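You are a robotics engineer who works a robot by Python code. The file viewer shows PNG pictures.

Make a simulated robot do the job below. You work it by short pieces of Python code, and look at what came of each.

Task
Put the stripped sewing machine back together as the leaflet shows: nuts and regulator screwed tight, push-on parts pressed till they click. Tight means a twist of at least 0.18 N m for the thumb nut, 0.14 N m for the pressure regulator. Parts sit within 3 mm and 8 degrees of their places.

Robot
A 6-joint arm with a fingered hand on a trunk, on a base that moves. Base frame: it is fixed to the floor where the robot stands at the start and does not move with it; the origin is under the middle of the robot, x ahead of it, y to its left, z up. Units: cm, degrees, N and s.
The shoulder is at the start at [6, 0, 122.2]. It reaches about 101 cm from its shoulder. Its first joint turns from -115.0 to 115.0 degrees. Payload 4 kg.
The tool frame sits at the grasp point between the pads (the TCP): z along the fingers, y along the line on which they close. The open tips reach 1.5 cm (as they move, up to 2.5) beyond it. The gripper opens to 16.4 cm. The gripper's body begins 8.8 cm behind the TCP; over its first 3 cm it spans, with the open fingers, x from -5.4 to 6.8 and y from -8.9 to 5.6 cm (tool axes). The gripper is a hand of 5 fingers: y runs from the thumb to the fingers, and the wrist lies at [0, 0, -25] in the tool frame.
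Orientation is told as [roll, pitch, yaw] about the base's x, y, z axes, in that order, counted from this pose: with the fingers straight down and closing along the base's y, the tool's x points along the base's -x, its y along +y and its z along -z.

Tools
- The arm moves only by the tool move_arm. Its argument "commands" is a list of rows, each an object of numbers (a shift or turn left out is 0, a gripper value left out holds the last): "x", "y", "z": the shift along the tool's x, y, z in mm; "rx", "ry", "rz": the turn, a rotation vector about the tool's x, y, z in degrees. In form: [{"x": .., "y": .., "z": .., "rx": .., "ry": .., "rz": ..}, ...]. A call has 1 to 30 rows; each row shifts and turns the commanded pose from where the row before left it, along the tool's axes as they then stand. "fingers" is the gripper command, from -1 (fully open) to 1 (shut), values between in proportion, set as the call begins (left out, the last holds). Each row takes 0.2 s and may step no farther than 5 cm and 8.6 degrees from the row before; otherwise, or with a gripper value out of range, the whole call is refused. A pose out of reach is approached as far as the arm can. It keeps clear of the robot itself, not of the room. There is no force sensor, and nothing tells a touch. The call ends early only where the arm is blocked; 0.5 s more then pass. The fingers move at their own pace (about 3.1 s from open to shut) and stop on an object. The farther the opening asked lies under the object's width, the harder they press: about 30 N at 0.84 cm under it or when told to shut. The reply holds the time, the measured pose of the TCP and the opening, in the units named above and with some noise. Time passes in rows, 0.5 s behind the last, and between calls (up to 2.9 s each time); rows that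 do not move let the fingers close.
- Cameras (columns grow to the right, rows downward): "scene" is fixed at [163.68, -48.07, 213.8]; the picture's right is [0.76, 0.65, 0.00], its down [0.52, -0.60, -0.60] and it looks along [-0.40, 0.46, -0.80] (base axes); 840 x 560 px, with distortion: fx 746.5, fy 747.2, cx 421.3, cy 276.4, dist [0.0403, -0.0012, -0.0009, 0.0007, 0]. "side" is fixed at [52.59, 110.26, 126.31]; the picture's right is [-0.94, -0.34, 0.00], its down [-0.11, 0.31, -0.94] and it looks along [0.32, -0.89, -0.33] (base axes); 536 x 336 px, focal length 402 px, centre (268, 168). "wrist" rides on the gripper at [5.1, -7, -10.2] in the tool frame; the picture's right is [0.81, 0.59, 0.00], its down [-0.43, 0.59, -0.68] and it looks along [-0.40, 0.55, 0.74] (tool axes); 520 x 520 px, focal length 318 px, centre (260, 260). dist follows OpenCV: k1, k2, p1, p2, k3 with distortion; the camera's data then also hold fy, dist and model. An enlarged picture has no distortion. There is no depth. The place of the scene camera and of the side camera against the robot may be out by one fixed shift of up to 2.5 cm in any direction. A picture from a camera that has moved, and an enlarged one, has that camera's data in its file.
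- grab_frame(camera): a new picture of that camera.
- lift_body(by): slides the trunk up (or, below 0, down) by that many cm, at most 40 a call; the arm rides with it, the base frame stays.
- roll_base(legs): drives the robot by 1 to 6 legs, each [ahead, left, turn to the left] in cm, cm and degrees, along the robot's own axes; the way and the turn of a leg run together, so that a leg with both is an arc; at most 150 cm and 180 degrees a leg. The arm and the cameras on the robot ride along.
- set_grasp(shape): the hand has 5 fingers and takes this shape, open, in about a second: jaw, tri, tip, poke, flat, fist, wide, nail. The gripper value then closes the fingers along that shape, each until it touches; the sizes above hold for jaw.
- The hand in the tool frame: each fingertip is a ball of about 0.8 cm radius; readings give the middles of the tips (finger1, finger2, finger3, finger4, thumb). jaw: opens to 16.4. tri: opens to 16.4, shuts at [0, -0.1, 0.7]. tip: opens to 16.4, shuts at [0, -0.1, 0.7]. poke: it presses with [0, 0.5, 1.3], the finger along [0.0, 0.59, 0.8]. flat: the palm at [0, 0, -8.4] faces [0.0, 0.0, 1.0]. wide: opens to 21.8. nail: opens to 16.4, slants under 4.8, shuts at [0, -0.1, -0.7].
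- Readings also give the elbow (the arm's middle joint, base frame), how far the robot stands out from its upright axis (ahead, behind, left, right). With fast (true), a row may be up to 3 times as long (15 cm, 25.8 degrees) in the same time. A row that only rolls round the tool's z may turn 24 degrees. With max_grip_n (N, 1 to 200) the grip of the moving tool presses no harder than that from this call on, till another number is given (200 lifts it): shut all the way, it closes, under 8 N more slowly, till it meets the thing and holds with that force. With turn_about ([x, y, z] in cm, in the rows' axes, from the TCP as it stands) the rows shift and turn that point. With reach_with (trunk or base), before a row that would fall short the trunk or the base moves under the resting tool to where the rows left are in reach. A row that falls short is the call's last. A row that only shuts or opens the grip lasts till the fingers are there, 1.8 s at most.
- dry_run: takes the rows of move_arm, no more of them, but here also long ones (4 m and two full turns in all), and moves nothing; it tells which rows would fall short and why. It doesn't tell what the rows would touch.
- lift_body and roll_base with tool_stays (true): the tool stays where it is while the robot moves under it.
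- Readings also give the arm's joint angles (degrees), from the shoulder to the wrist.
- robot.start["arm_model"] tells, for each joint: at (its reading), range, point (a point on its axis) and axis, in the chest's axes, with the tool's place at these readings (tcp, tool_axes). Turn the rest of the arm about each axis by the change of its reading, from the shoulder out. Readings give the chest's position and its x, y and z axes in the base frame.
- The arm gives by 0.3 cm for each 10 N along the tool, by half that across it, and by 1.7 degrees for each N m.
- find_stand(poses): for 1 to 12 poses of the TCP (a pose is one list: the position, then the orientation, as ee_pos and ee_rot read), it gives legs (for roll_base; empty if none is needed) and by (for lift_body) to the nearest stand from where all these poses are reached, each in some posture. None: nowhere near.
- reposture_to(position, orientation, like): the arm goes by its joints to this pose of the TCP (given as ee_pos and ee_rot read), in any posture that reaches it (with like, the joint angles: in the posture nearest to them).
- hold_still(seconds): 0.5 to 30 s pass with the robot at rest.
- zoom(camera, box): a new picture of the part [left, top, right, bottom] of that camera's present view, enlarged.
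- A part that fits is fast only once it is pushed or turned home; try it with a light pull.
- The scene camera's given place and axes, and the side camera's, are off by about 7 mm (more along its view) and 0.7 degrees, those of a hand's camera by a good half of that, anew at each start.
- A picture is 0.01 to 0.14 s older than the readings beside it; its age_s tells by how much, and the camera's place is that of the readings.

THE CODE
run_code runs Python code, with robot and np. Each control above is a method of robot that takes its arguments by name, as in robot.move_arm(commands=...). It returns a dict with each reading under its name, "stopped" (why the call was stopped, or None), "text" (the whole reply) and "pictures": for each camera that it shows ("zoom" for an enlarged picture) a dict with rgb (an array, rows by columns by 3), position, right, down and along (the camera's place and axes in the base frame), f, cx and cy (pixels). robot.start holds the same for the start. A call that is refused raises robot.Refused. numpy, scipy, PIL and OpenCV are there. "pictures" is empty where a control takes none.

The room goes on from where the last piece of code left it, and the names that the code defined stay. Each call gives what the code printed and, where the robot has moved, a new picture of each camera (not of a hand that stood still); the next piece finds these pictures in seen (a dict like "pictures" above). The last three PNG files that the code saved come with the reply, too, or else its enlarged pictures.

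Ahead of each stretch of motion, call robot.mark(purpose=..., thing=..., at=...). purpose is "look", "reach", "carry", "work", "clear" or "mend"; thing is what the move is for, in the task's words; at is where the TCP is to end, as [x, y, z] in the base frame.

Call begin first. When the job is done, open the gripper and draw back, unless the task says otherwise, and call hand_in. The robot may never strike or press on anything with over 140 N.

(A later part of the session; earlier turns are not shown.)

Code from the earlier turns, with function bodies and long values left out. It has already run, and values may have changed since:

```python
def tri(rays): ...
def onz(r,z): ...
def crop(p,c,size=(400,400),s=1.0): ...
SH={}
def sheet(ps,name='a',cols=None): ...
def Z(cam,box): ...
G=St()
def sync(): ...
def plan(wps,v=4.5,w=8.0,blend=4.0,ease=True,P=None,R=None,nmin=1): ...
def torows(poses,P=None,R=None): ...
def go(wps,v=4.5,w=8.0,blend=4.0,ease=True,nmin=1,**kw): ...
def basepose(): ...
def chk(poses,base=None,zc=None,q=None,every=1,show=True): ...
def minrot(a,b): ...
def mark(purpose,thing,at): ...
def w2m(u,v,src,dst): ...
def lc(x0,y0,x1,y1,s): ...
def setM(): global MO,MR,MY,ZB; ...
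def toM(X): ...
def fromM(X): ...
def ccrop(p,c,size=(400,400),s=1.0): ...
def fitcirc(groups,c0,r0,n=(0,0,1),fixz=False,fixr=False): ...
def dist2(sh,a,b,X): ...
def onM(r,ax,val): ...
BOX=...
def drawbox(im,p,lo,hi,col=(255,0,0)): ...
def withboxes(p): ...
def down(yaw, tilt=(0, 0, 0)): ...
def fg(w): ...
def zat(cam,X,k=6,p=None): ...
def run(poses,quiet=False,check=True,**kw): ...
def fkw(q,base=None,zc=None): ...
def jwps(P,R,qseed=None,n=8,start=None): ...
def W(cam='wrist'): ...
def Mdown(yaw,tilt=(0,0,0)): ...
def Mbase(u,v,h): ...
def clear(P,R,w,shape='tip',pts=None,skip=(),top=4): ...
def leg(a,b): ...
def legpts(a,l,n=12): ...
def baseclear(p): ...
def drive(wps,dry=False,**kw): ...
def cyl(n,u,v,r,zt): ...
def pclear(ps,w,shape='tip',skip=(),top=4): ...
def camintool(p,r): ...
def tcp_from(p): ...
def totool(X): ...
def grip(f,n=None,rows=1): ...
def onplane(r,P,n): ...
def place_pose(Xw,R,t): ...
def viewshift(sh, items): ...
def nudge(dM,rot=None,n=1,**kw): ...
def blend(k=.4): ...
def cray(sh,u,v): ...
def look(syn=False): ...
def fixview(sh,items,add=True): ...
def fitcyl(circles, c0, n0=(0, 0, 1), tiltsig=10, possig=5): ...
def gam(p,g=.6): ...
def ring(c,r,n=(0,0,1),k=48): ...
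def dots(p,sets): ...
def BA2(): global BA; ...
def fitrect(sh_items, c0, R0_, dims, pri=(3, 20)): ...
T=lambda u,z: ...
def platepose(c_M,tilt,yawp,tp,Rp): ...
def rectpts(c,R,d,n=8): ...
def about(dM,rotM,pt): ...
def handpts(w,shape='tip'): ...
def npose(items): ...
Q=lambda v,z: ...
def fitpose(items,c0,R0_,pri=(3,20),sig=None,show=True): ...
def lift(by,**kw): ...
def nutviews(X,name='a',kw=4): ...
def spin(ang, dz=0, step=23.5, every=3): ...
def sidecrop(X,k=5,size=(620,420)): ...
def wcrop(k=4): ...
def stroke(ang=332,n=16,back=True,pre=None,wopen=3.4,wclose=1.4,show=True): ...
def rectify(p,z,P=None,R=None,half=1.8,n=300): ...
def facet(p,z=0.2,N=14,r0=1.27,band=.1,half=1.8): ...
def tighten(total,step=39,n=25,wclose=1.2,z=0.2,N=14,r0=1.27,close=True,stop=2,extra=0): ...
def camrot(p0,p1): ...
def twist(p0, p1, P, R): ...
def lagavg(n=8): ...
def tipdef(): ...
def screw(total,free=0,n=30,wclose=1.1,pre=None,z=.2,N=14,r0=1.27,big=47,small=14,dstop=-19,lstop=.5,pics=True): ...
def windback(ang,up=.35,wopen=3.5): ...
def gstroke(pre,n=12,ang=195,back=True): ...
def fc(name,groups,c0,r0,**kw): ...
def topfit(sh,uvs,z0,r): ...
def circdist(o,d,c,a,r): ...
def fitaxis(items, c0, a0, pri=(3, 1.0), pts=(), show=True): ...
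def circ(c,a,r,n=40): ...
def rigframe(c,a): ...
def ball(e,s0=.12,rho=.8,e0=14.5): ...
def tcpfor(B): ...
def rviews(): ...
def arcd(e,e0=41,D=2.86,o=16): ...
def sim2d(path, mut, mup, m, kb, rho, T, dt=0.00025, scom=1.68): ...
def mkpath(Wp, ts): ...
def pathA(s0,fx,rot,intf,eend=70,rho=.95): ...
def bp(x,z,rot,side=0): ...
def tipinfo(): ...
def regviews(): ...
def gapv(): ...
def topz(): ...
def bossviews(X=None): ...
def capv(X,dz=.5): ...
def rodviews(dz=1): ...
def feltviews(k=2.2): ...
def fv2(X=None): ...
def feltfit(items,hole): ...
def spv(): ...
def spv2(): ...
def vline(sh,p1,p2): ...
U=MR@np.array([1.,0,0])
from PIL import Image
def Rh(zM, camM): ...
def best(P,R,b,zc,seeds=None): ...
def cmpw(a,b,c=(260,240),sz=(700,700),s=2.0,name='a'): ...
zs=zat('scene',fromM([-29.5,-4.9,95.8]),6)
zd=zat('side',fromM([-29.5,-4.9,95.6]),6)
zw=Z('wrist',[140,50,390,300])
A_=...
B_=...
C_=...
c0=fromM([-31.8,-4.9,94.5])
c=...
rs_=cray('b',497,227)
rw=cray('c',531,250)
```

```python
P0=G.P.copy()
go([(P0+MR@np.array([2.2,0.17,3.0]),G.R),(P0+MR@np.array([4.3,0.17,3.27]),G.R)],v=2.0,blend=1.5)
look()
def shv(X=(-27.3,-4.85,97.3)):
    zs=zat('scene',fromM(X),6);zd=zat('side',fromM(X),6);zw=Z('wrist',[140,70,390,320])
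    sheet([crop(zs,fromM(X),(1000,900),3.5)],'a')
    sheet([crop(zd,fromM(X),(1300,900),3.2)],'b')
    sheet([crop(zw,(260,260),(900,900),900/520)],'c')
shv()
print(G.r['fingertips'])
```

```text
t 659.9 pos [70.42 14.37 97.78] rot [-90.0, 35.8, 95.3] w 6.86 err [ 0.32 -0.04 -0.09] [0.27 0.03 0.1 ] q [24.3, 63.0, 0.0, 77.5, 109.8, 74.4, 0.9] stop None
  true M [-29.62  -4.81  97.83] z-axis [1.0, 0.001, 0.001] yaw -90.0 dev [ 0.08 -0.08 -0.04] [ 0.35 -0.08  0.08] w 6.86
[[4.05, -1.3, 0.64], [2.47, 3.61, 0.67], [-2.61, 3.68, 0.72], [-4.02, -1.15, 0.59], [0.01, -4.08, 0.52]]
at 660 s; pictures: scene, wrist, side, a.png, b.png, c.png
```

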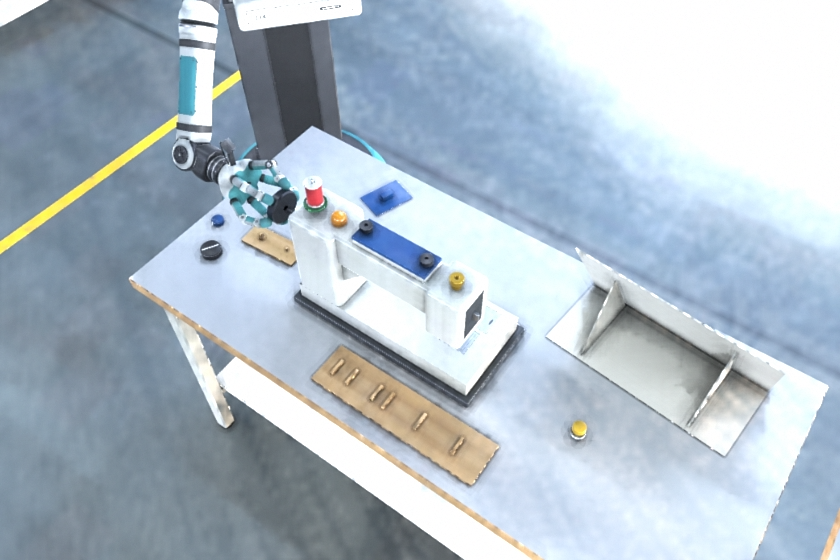

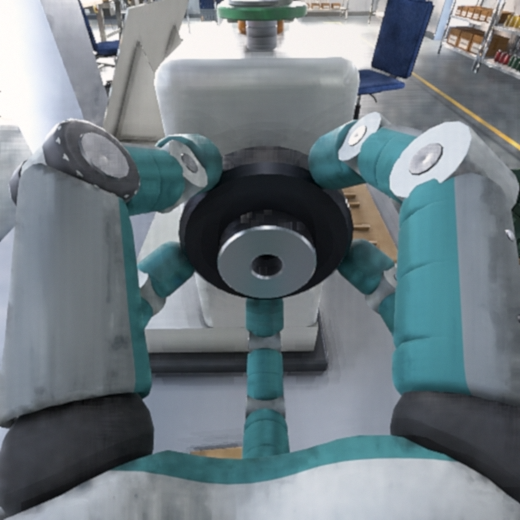

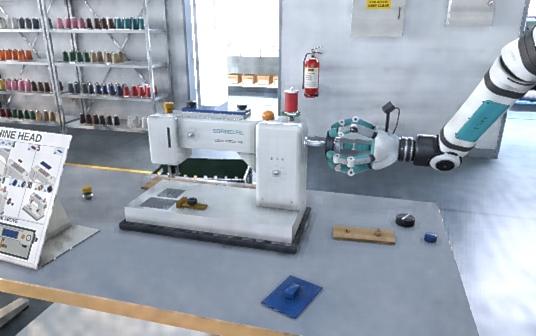

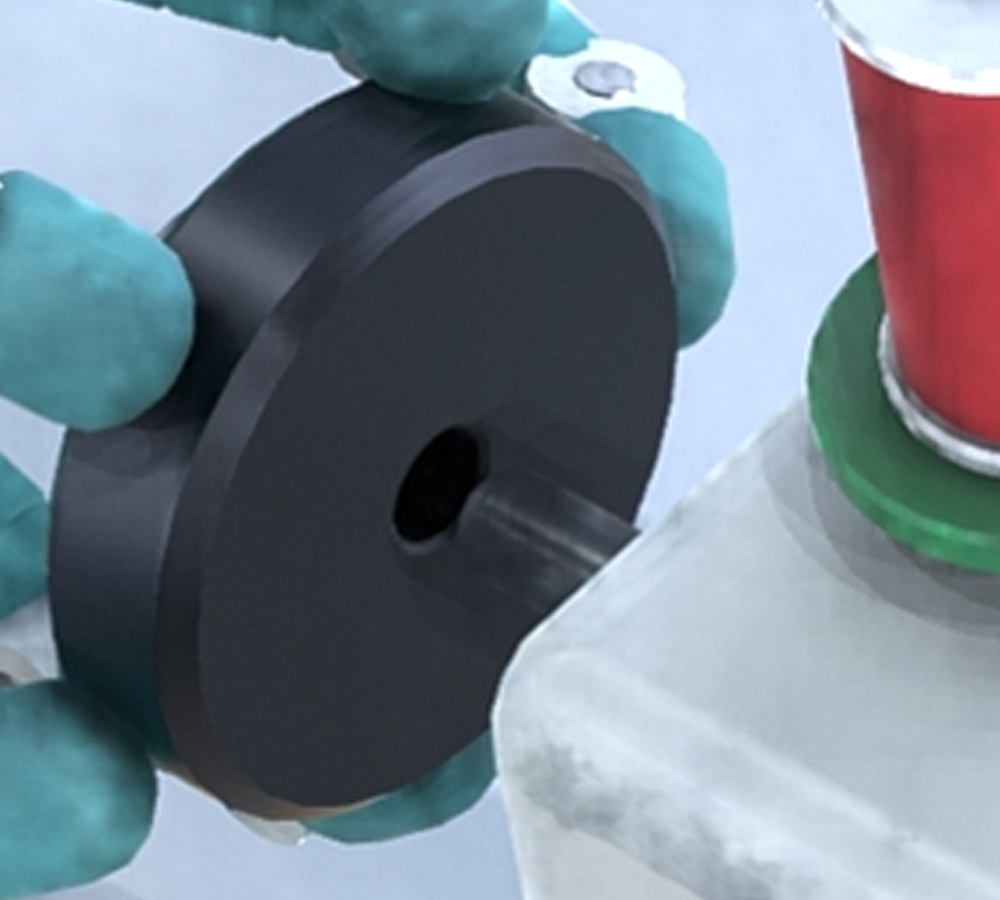

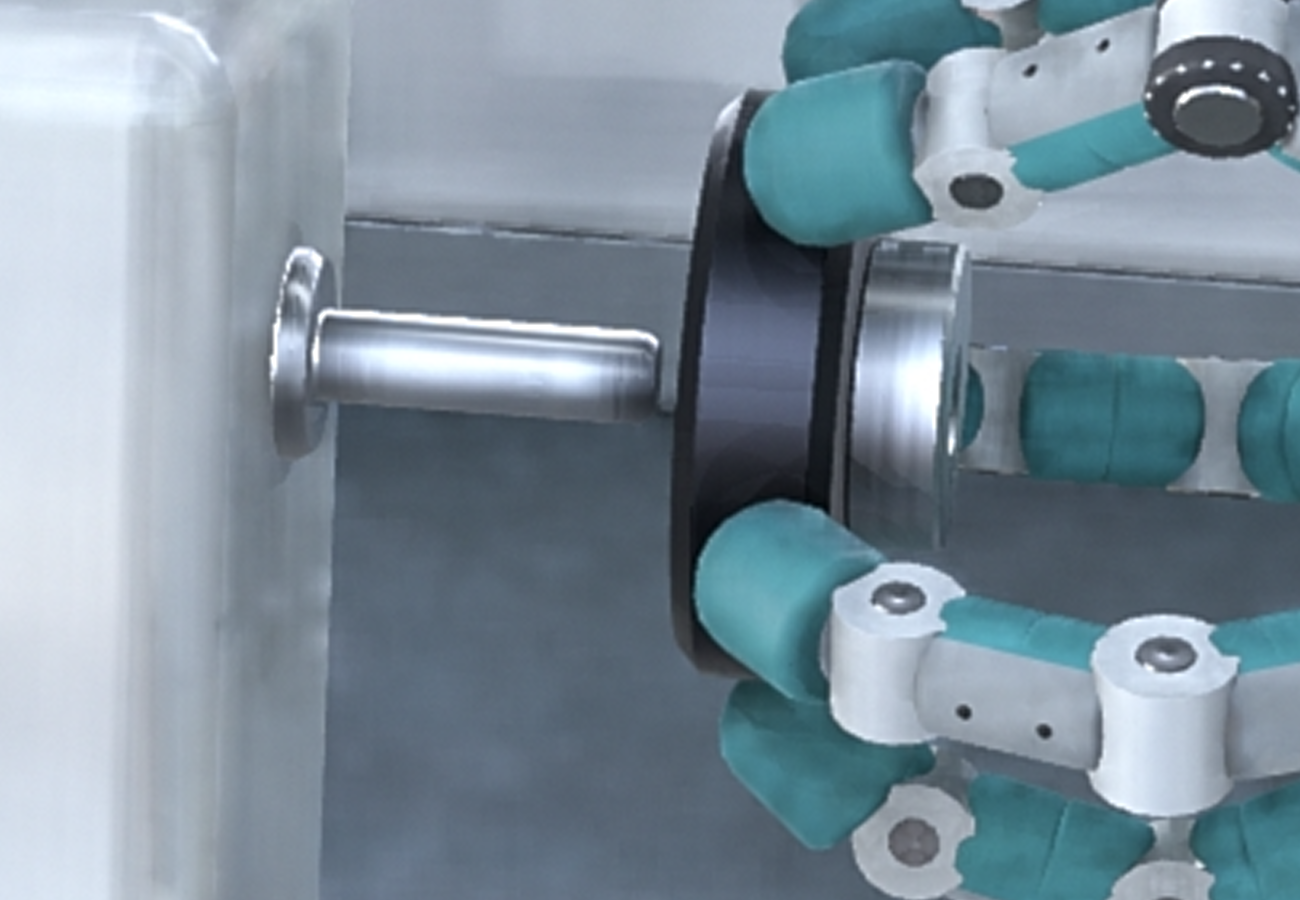

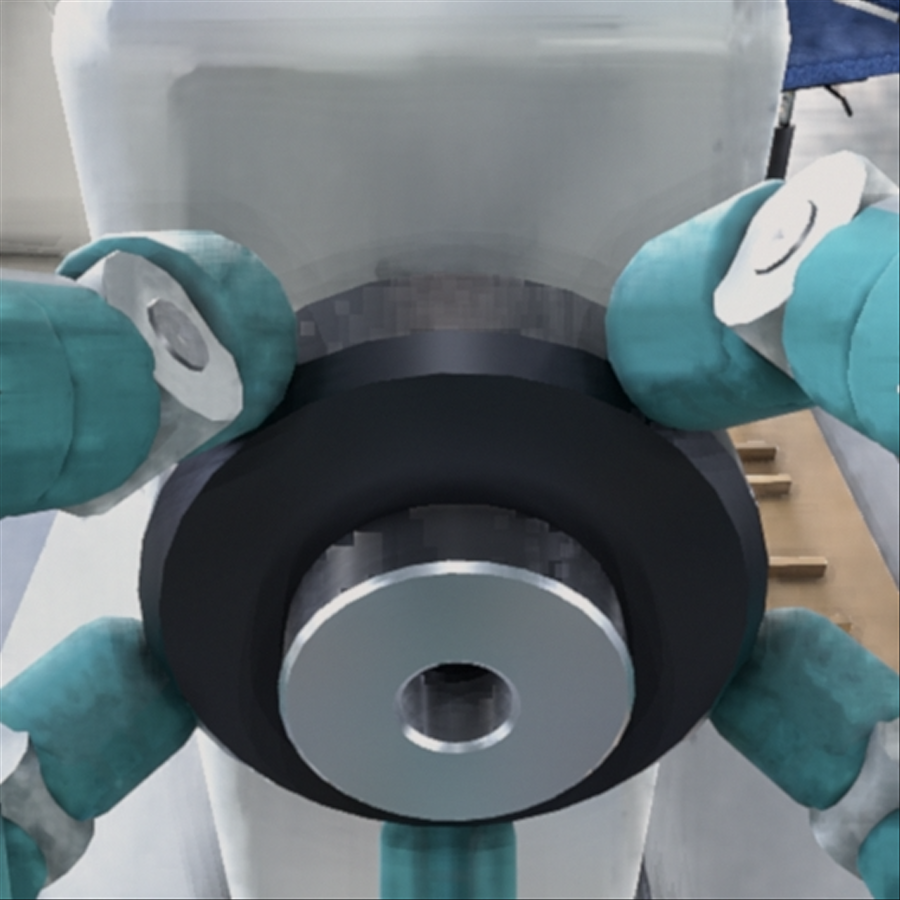

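```python
print('side wheel',onM(cray('b',737,381.5),1,-4.85),'shaft',onM(cray('b',630,375.5),1,-4.85))
print('scene bore',toM(onz(cray('a',441,488),97.3)))
c,r=fc('face',[('a',[(560,168),(480,183),(400,237),(300,345),(240,450),(207,560),(200,660),(230,765),(300,805),(630,190)])],fromM([-27.5,-4.85,97.3]),3.45,n=U,fixz=97.3)
Xs=np.array([fromM([u,-4.86,97.3]) for u in np.arange(-28,-24,.25)])
p=SH['a'][0][0]
sheet([gam(dots(p,[Xs,circ(fromM([-26.75,-4.86,97.3]),U,.61,24),circ(fromM([-27.5,-4.86,97.3]),U,.7,24)]),0.55) if False else dots(p,[Xs,circ(fromM([-26.75,-4.86,97.3]),U,.61,24),circ(fromM([-27.5,-4.86,97.3]),U,.7,24)])],'d')
im=np.array(Image.open('d.png')).astype(float);Image.fromarray((255*(im/255)**.55).astype(np.uint8)).save('d.png')
```

```text
side wheel [-27.85  -4.85  97.36] shaft [-26.47  -4.85  97.33]
scene bore [-27.54  -4.87  97.3 ]
face [-27.5   -4.89  97.33] 3.504 0.021
at 660 s; pictures: d.png
```

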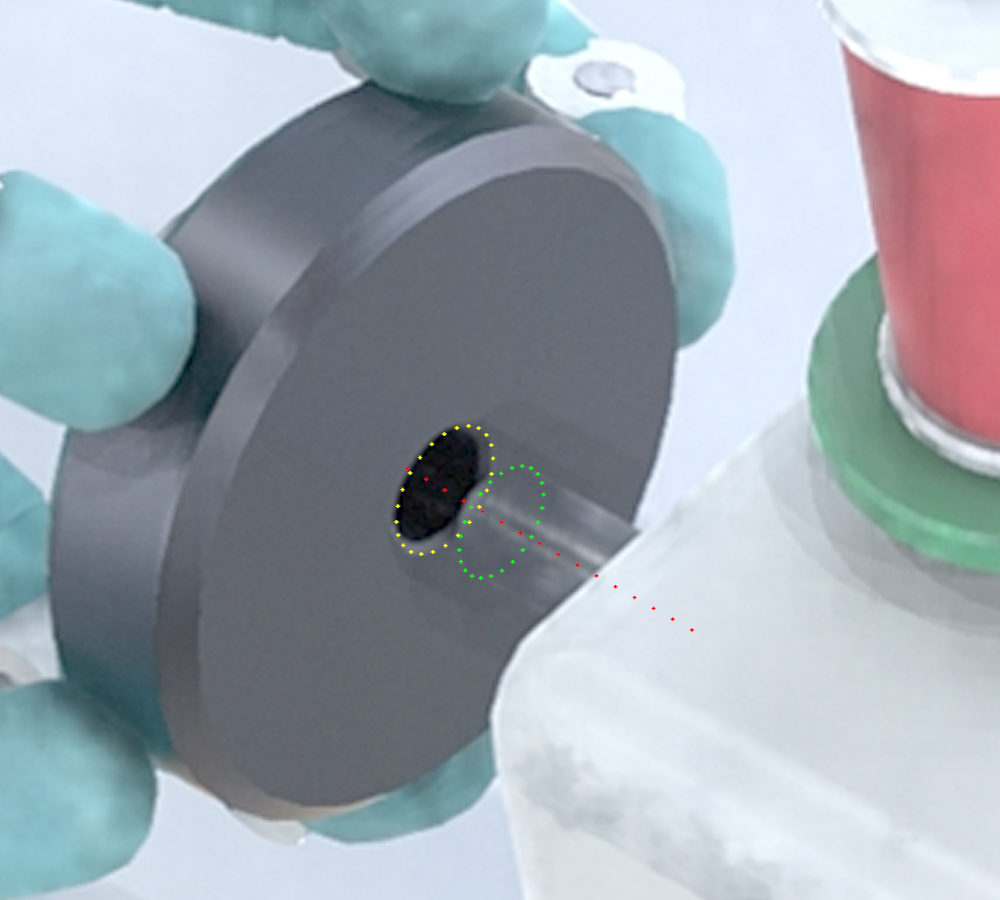

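```python
G.Ppre=G.P.copy();G.apre=G.aP.copy()
nudge([2.6,0,0],n=6)
look()
shv((-25.5,-4.85,97.3))
print(G.r['fingertips'])
```

```text
true M [-27.05  -4.69  97.89] z-axis [1.0, 0.001, -0.001] yaw -89.9 dev [0.05 0.04 0.02] [0.39 0.07 0.04] w 6.76
[[3.95, -1.02, 0.62], [2.54, 3.74, 0.75], [-2.61, 3.68, 0.72], [-4.02, -1.15, 0.59], [0.01, -3.9, 0.59]]
at 661 s; pictures: scene, wrist, side, a.png, b.png, c.png
```

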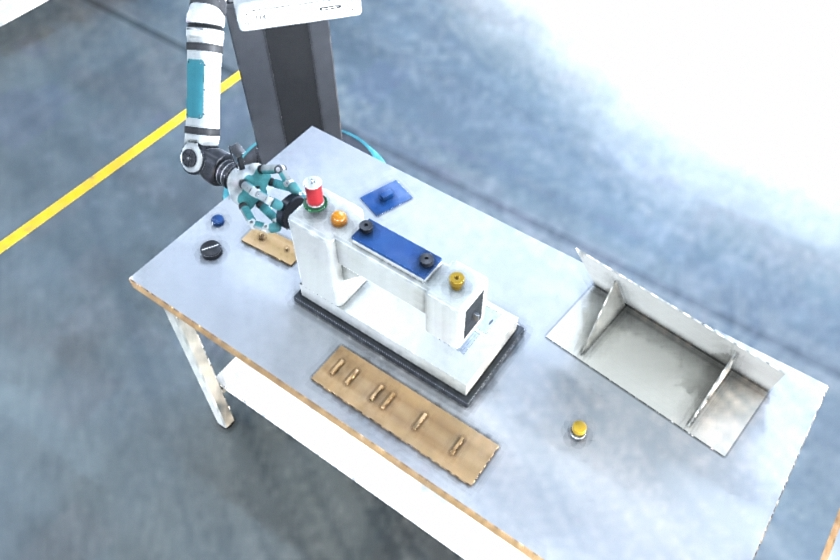

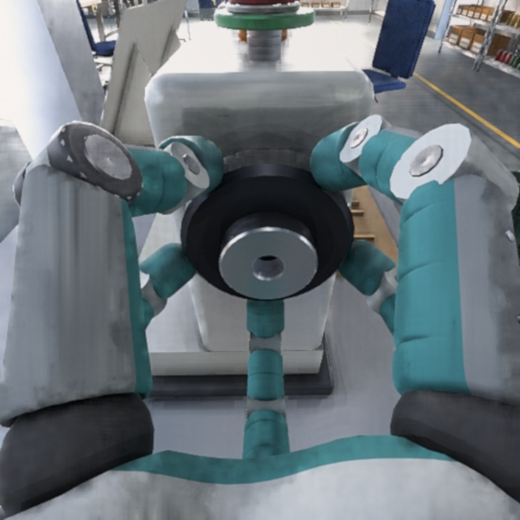

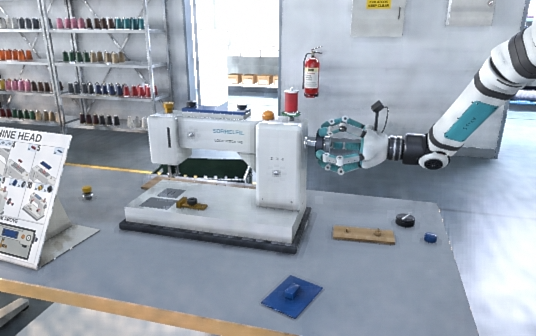

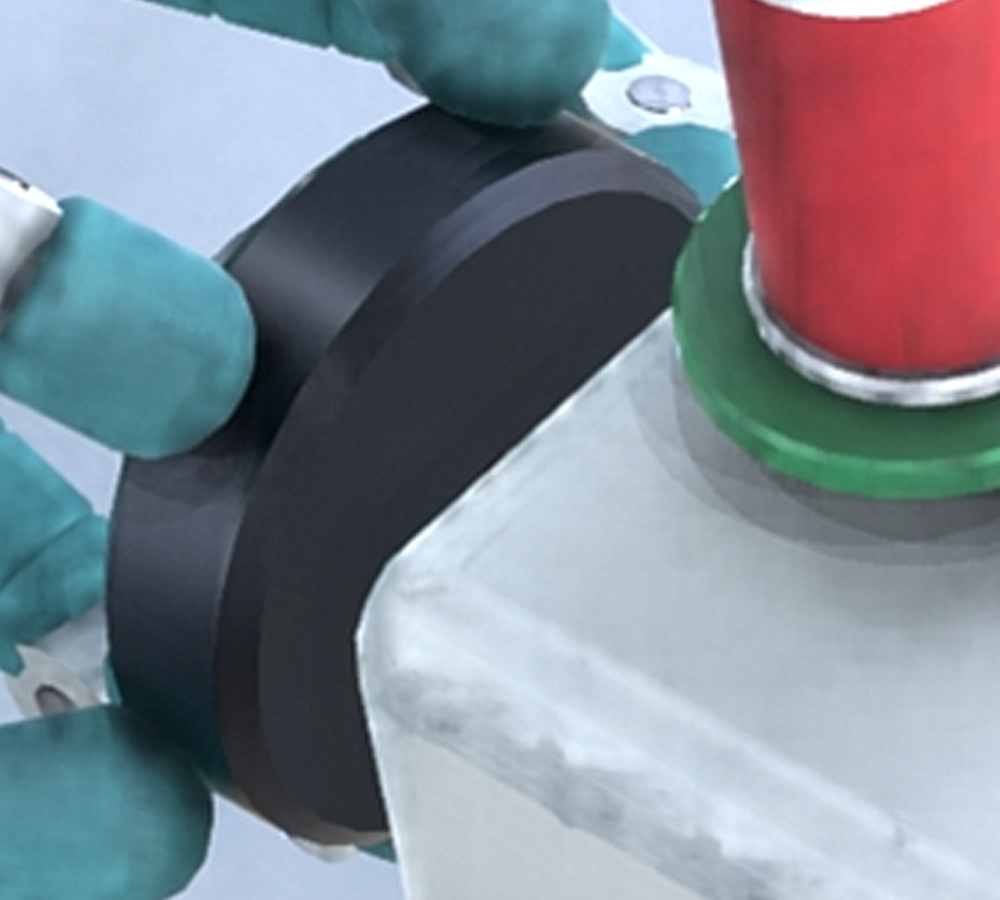

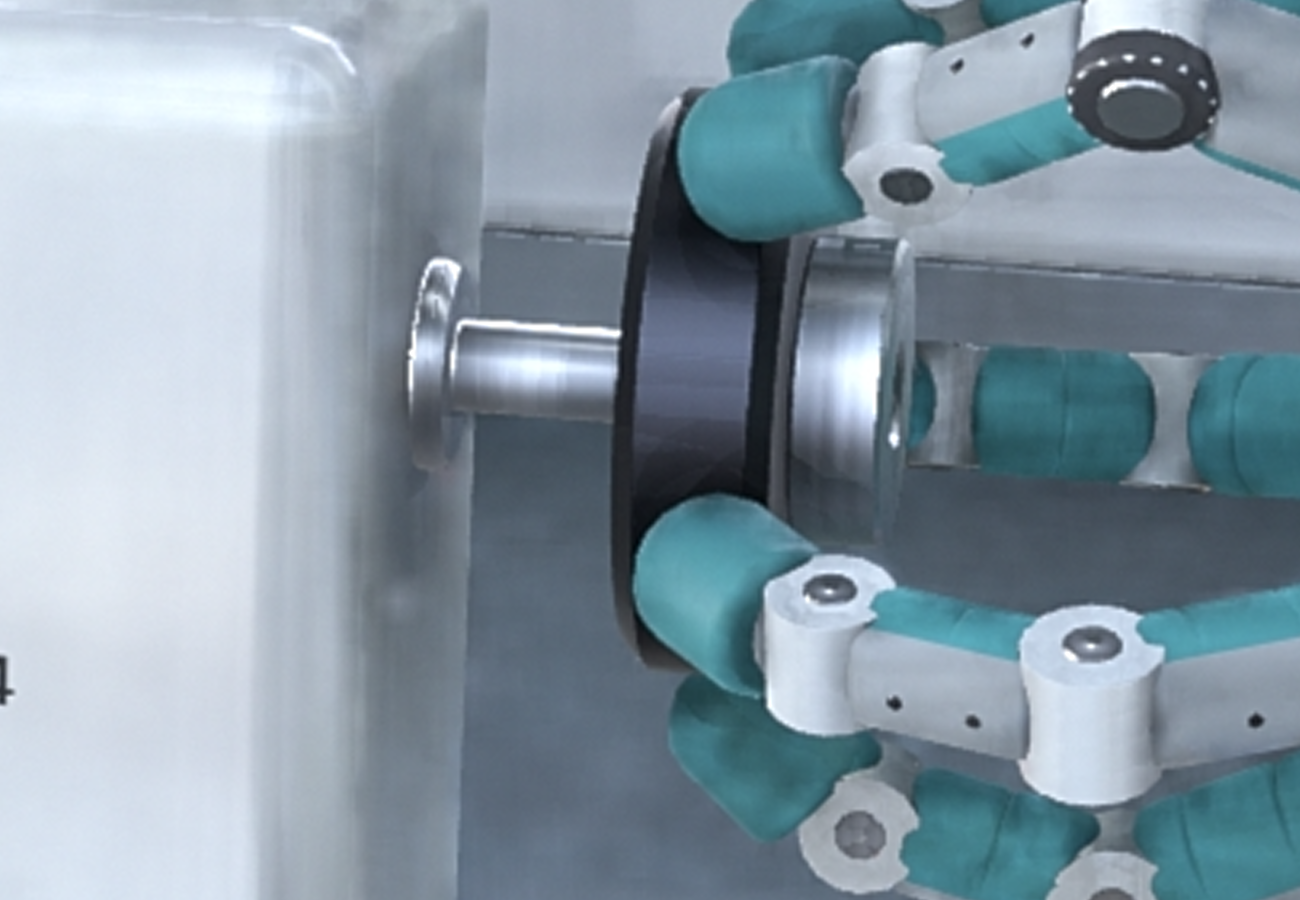

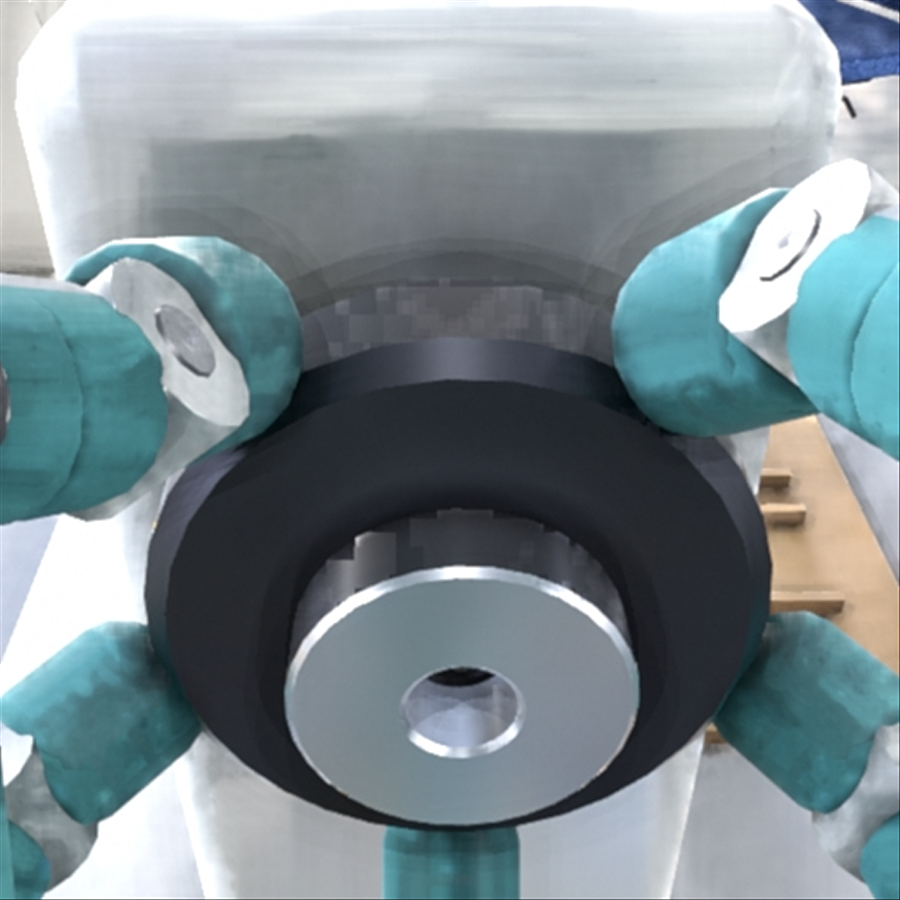

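```python
mark('work','handwheel',G.P+MR@np.array([2.8,-.07,-.07]))
P0=G.P.copy()
run([(P0+MR@np.array([d,-.07*min(1,d),-.07*min(1,d)]),G.R) for d in(.6,1.2,1.8,2.25,2.55,2.8)],quiet=True)
look()
shv((-24.5,-4.85,97.3))
print(G.r['fingertips'])
```

```text
true M [-24.51  -4.68  97.88] z-axis [1.0, -0.002, 0.003] yaw -90.2 dev [-0.21  0.12  0.08] [ 0.38 -0.15 -0.12] w 6.76
[[3.95, -1.02, 0.62], [2.54, 3.74, 0.75], [-2.61, 3.68, 0.72], [-4.02, -1.15, 0.59], [0.01, -3.9, 0.59]]
at 663 s; pictures: scene, wrist, side, a.png, b.png, c.png
```

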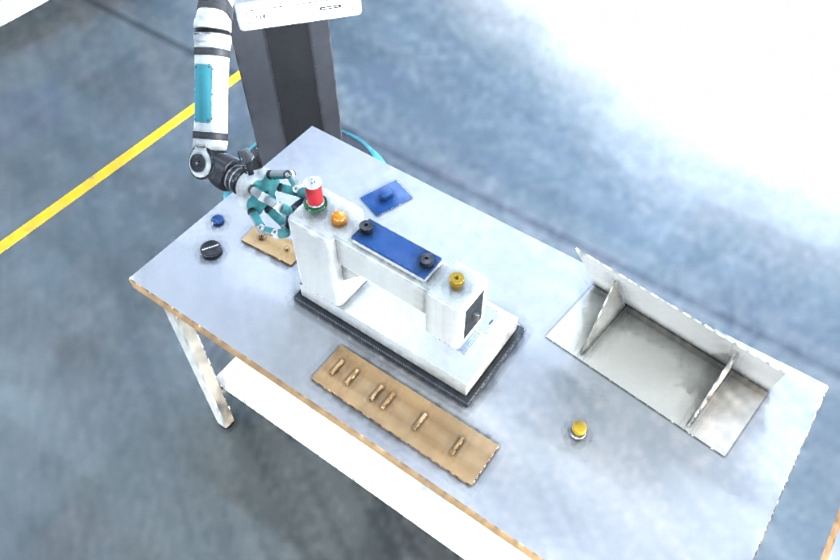

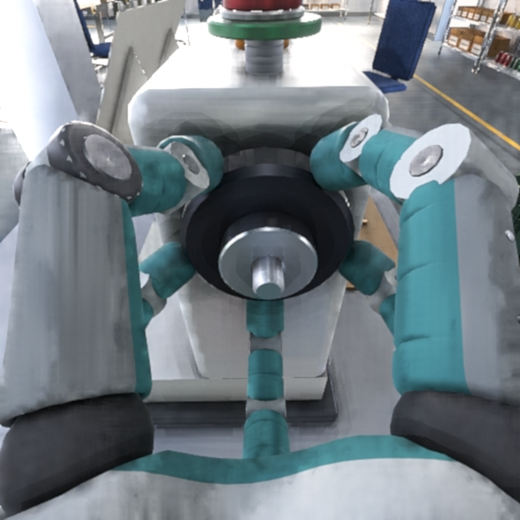

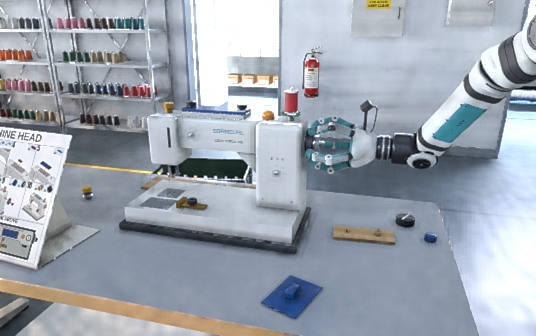

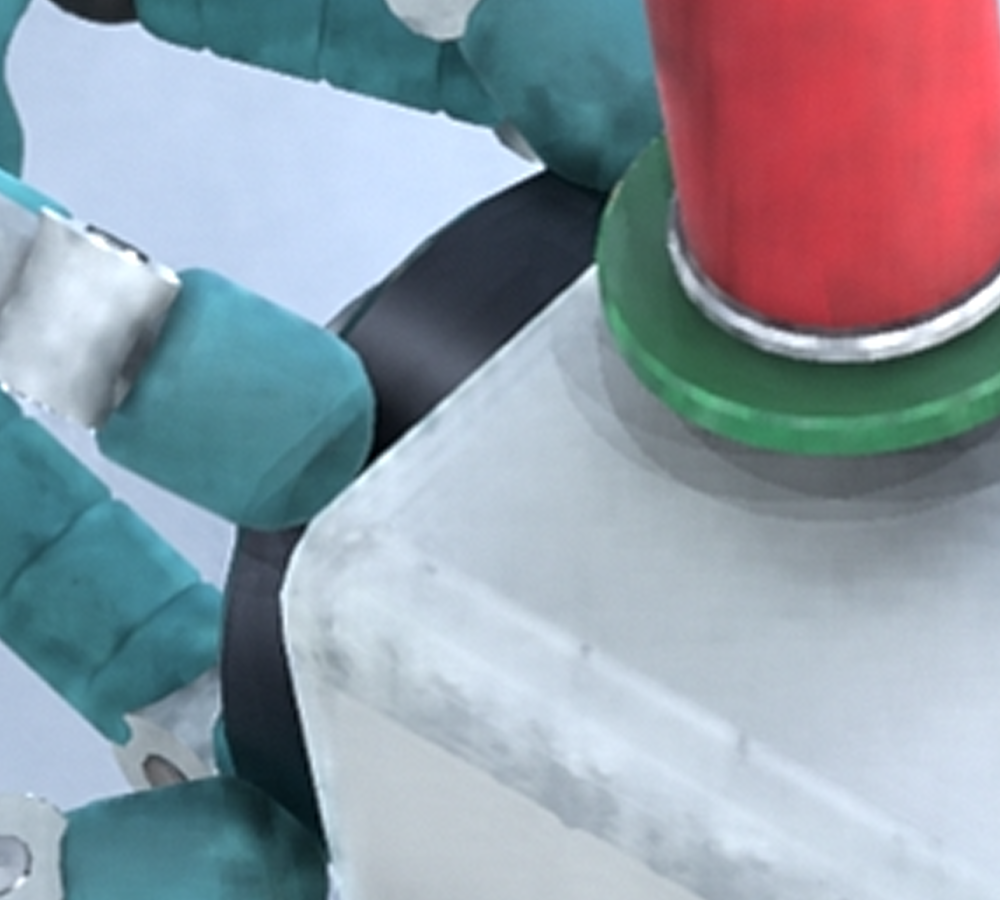

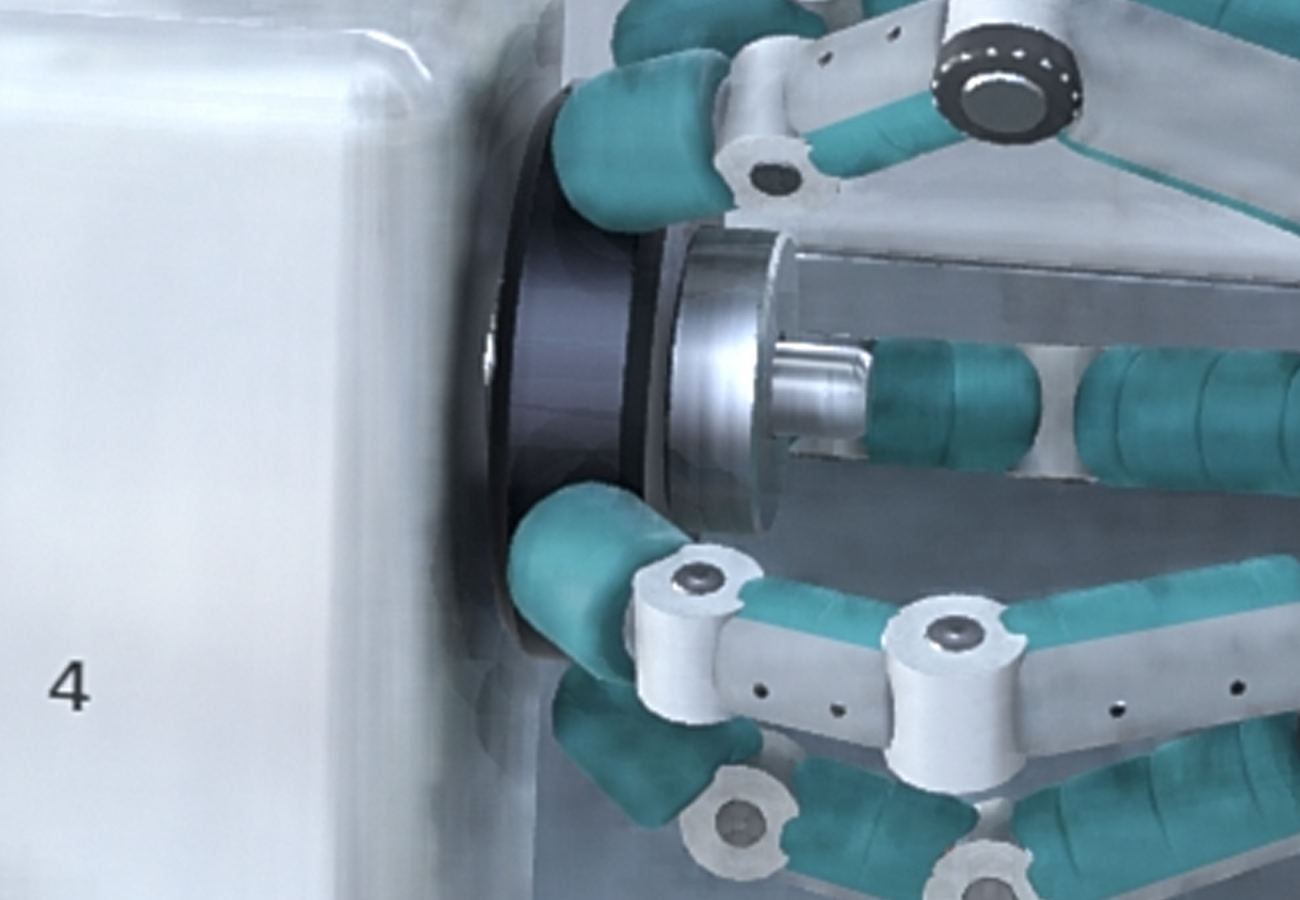

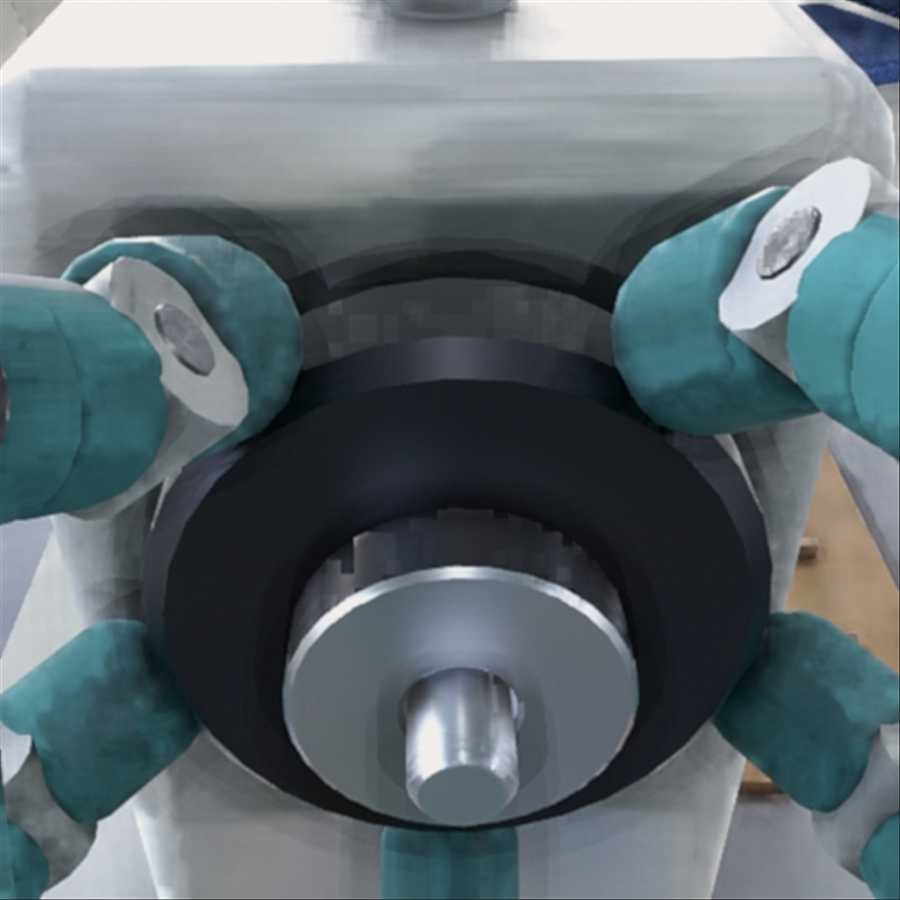

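```python
G.sb0=SH['b'][0][0]
nudge([0.55,0,0],n=2)
look()
shv((-24.5,-4.85,97.3))
def ov(p0,p1,name='a'):
    D=dict(p1);ga=p0['rgb'].mean(2);gb=p1['rgb'].mean(2);D['rgb']=np.clip(np.dstack([ga,gb,gb])*1.1,0,255).astype(np.uint8);sheet([D],name)
ov(G.sb0,SH['b'][0][0])
print(G.r['fingertips'])
```

```text
true M [-24.47  -4.93  97.68] z-axis [1.0, 0.001, 0.003] yaw -90.1 dev [-0.72 -0.13 -0.12] [ 0.25 -0.17  0.04] w 6.79
[[3.9, -1.2, 0.58], [2.52, 3.58, 0.6], [-2.6, 3.54, 0.61], [-4.06, -1.15, 0.61], [0.02, -4.02, 0.57]]
at 664 s; pictures: scene, wrist, side, b.png, c.png, a.png
```

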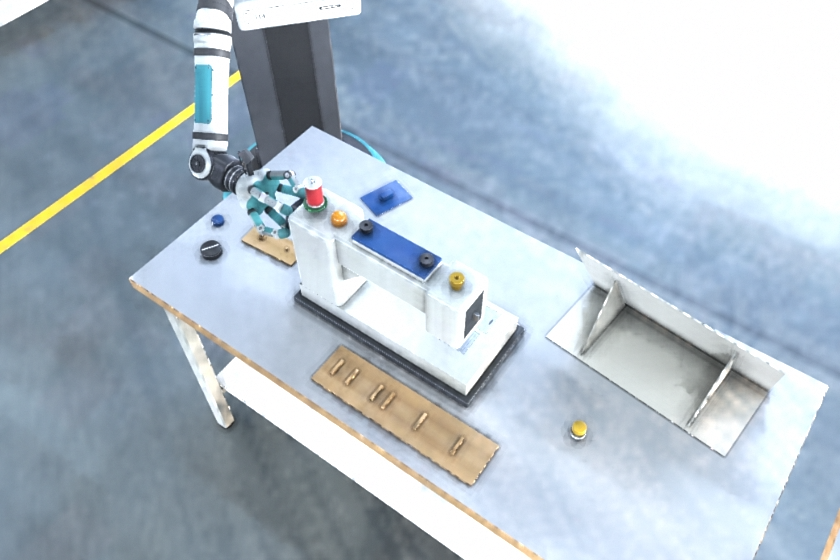

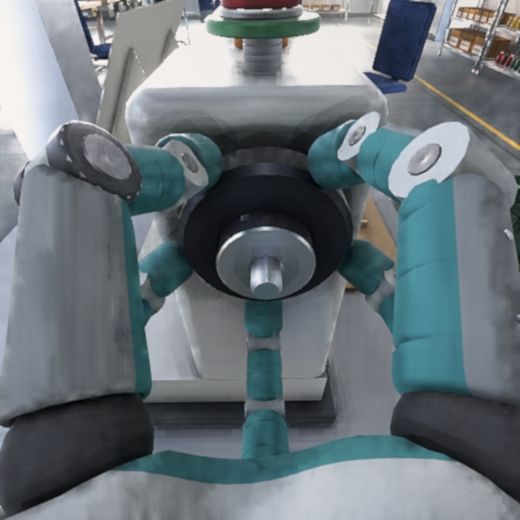

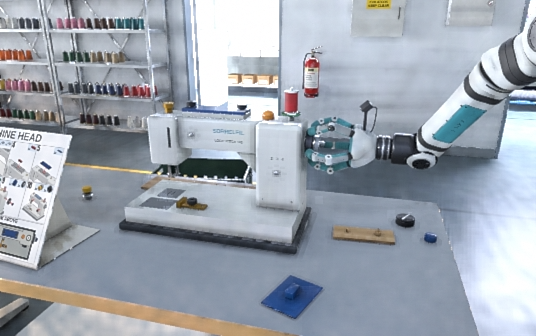

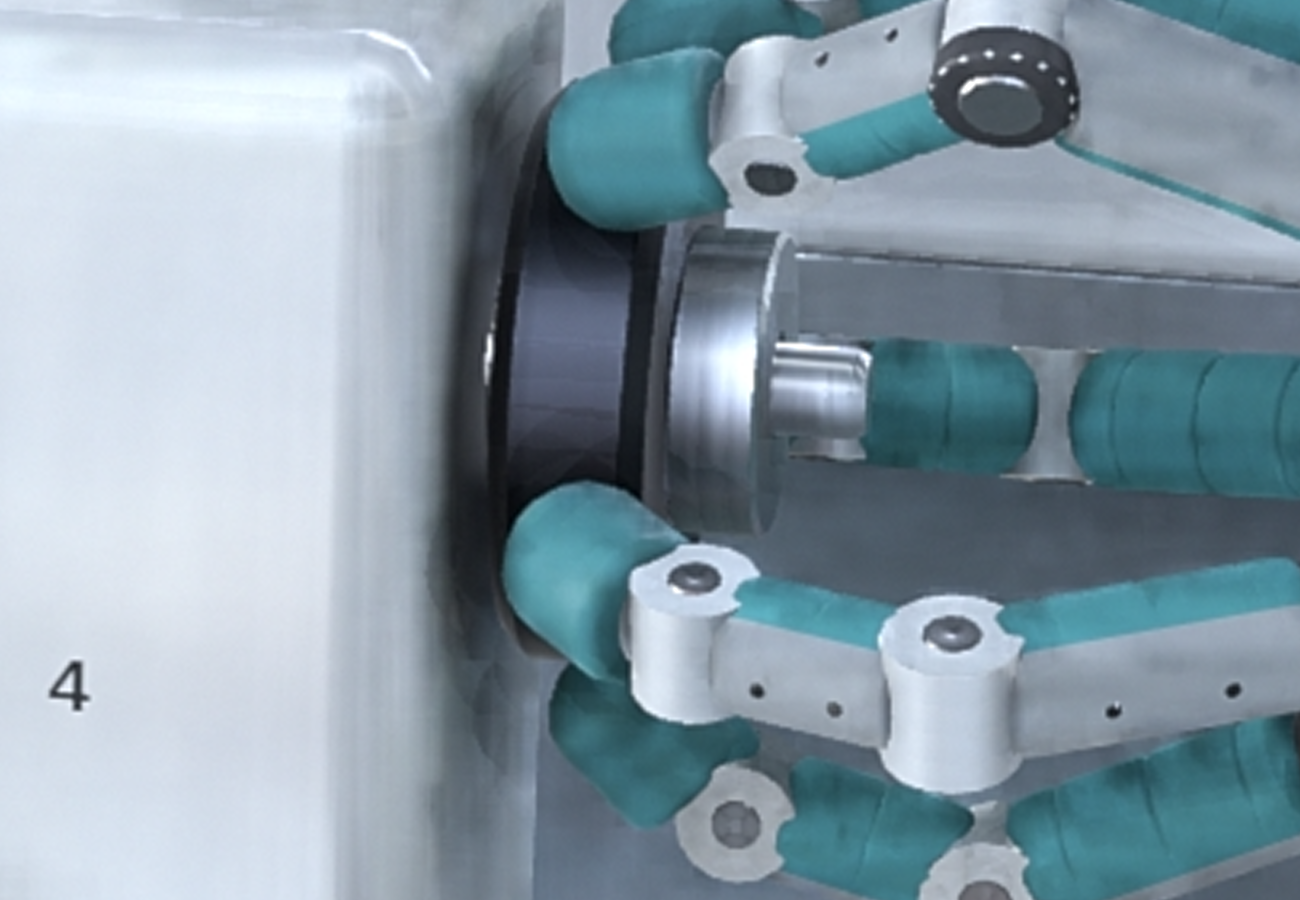

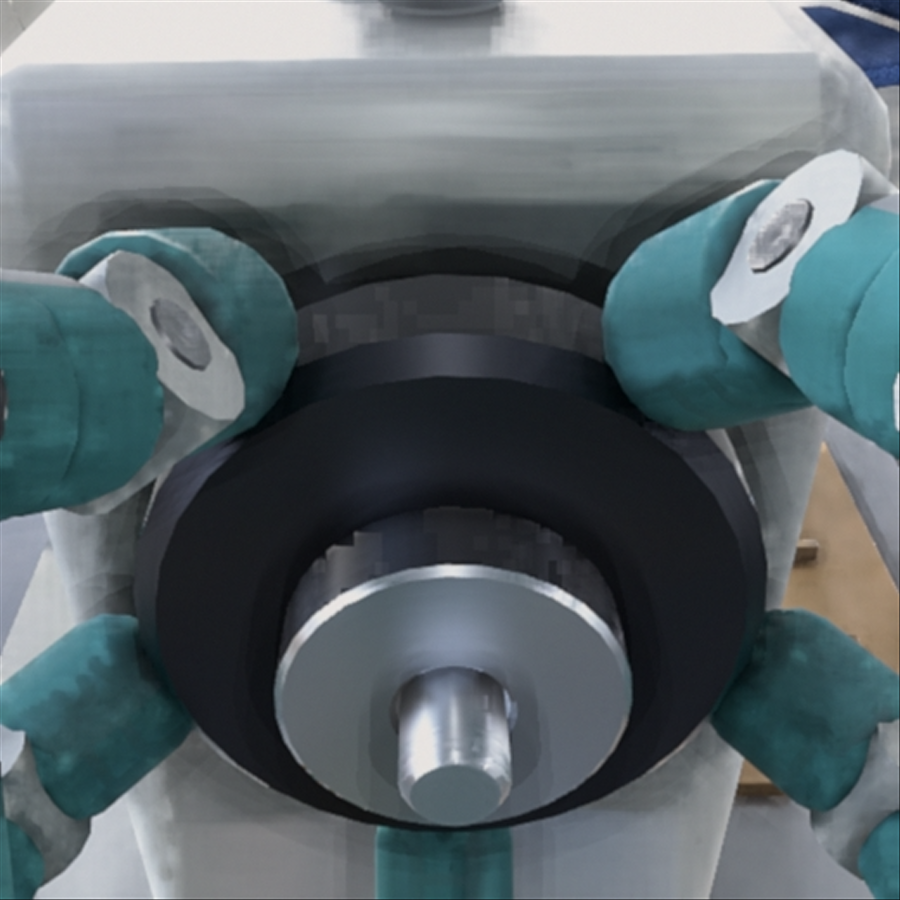

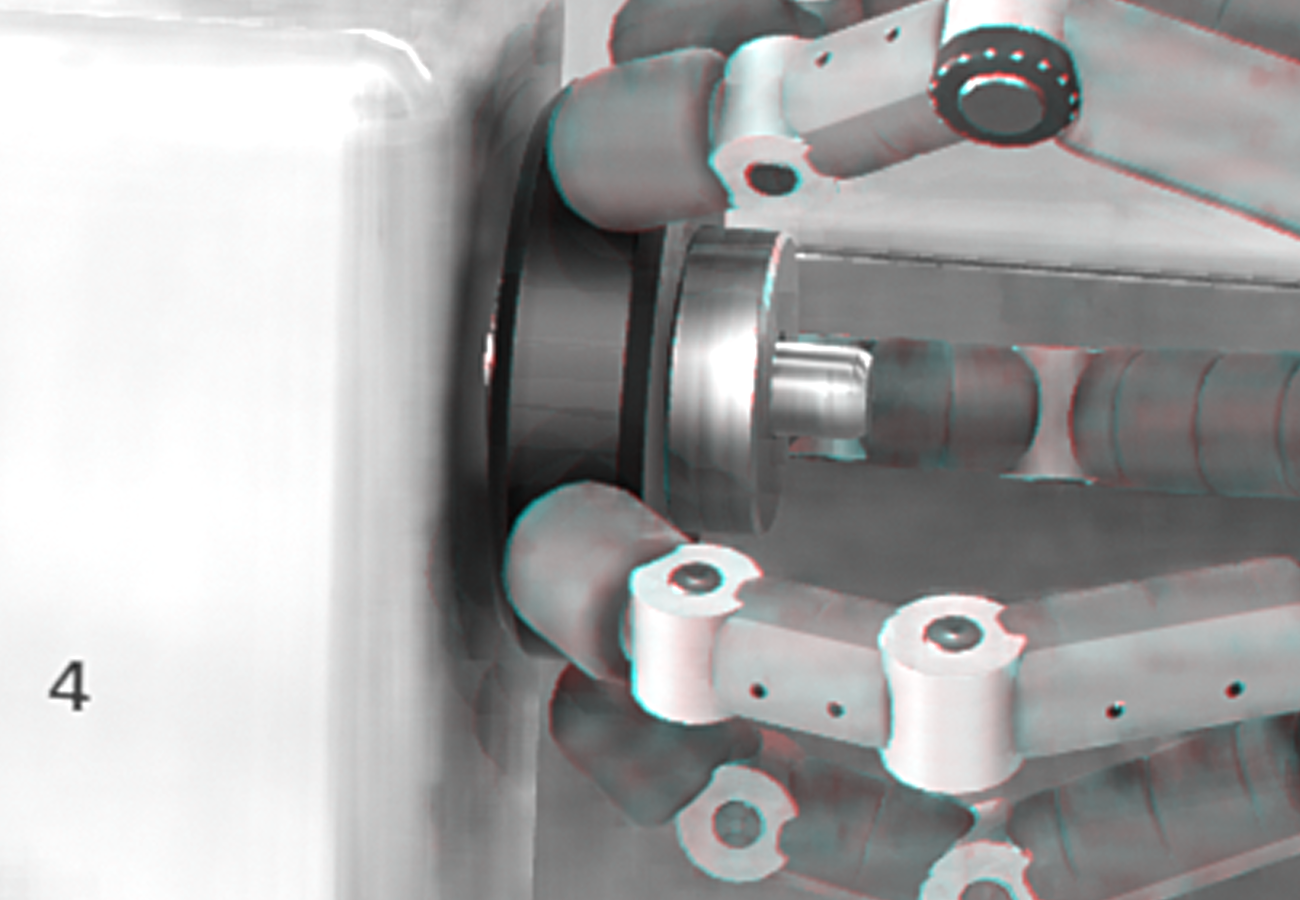

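```python
mark('clear','handwheel',fromM([-31,-4.8,97.7]))
nudge([-0.62,0,0],n=1)
grip(fg(9.0),rows=1)
look()
BOX['shaft']=([-26.85,-5.45,96.7],[-22,-4.25,97.95]);BOX['hwheel']=([-24.55,-8.65,93.5],[-22,-1.0,101.15]);BOX['hub']=([-25.65,-6.85,95.3],[-24.5,-2.8,99.35])
Xc=np.array([-54.42,-4.18,76.5])
Pb=G.P+MR@np.array([-6,0,0])
w=[(Pb,G.R)]+jwps(fromM(Xc+[0,0,7]),Mdown(26),qseed=[25,55,0,85,0,40,0],n=6,start=(Pb,G.R))+[(fromM(Xc+[0,0,2.9]),Mdown(26))]
for p,r in w: print(toM(p),(r[:,2]@MR).round(2))
ps=plan(w,v=4.5,w=8,blend=3)
pclear(ps,9,'jaw',top=5);pclear(ps[3:],5.2,'jaw',top=5)
sheet([crop(zat('side',fromM([-24.5,-4.85,97.3]),6),fromM([-24.5,-4.85,97.3]),(1300,900),3.2)],'b');ov(G.sb0,SH['b'][0][0])
```

```text
w 9.07 [[5.02, -1.57, 0.6], [3.1, 4.4, 0.7], [-3.21, 4.38, 0.56], [-5.07, -1.52, 0.56], [-0.06, -5.26, 0.58]] None 665.6
  true M [-24.24  -4.64  97.81] z-axis [1.0, -0.0, 0.002] yaw -90.1 dev [0.13 0.16 0.01] [ 0.25 -0.09 -0.01] w 9.07
[-30.37  -4.8   97.8 ] [ 1. -0. -0.]
[-31.34  -0.36  93.44] [ 0.95  0.18 -0.25]
[-34.44   2.59  89.18] [ 0.82  0.3  -0.49]
[-39.07   3.64  85.64] [ 0.63  0.33 -0.7 ]
[-44.48   2.68  83.32] [ 0.41  0.29 -0.87]
[-49.84  -0.07  82.57] [ 0.19  0.17 -0.97]
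[-54.42  -4.18  83.5 ] [ 0.  0. -1.]
[-54.42  -4.18  79.4 ] [ 0.  0. -1.]
18 rows, ikerr 0.00 q end [24. 54.  0. 83. -0. 43. -0.] min [22. 51.  0. 74. -0. 43. -1.] max [ 25.  64.   0.  83. 111.  74.   2.] [(0.96, 'hwheel', 'thumb', 0), (0.97, 'hwheel', 'f1', 0), (1.0, 'hwheel', 'f3', 0), (1.1, 'hwheel', 'f2', 0), (1.13, 'hwheel', 'f4', 0)]
15 rows, ikerr 0.00 q end [24. 54.  0. 83. -0. 43. -0.] min [24. 51.  0. 79. -0. 43. -1.] max [25. 60.  0. 83. 90. 70.  0.] [(1.62, 'bluecap', 'f1', 14), (1.73, 'bluecap', 'f2', 14), (1.77, 'bluecap', 'thumb', 14), (1.92, 'bluecap', 'f3', 14), (1.94, 'bluecap', 'f4', 14)]
at 666 s; pictures: scene, wrist, side, b.png, a.png
```

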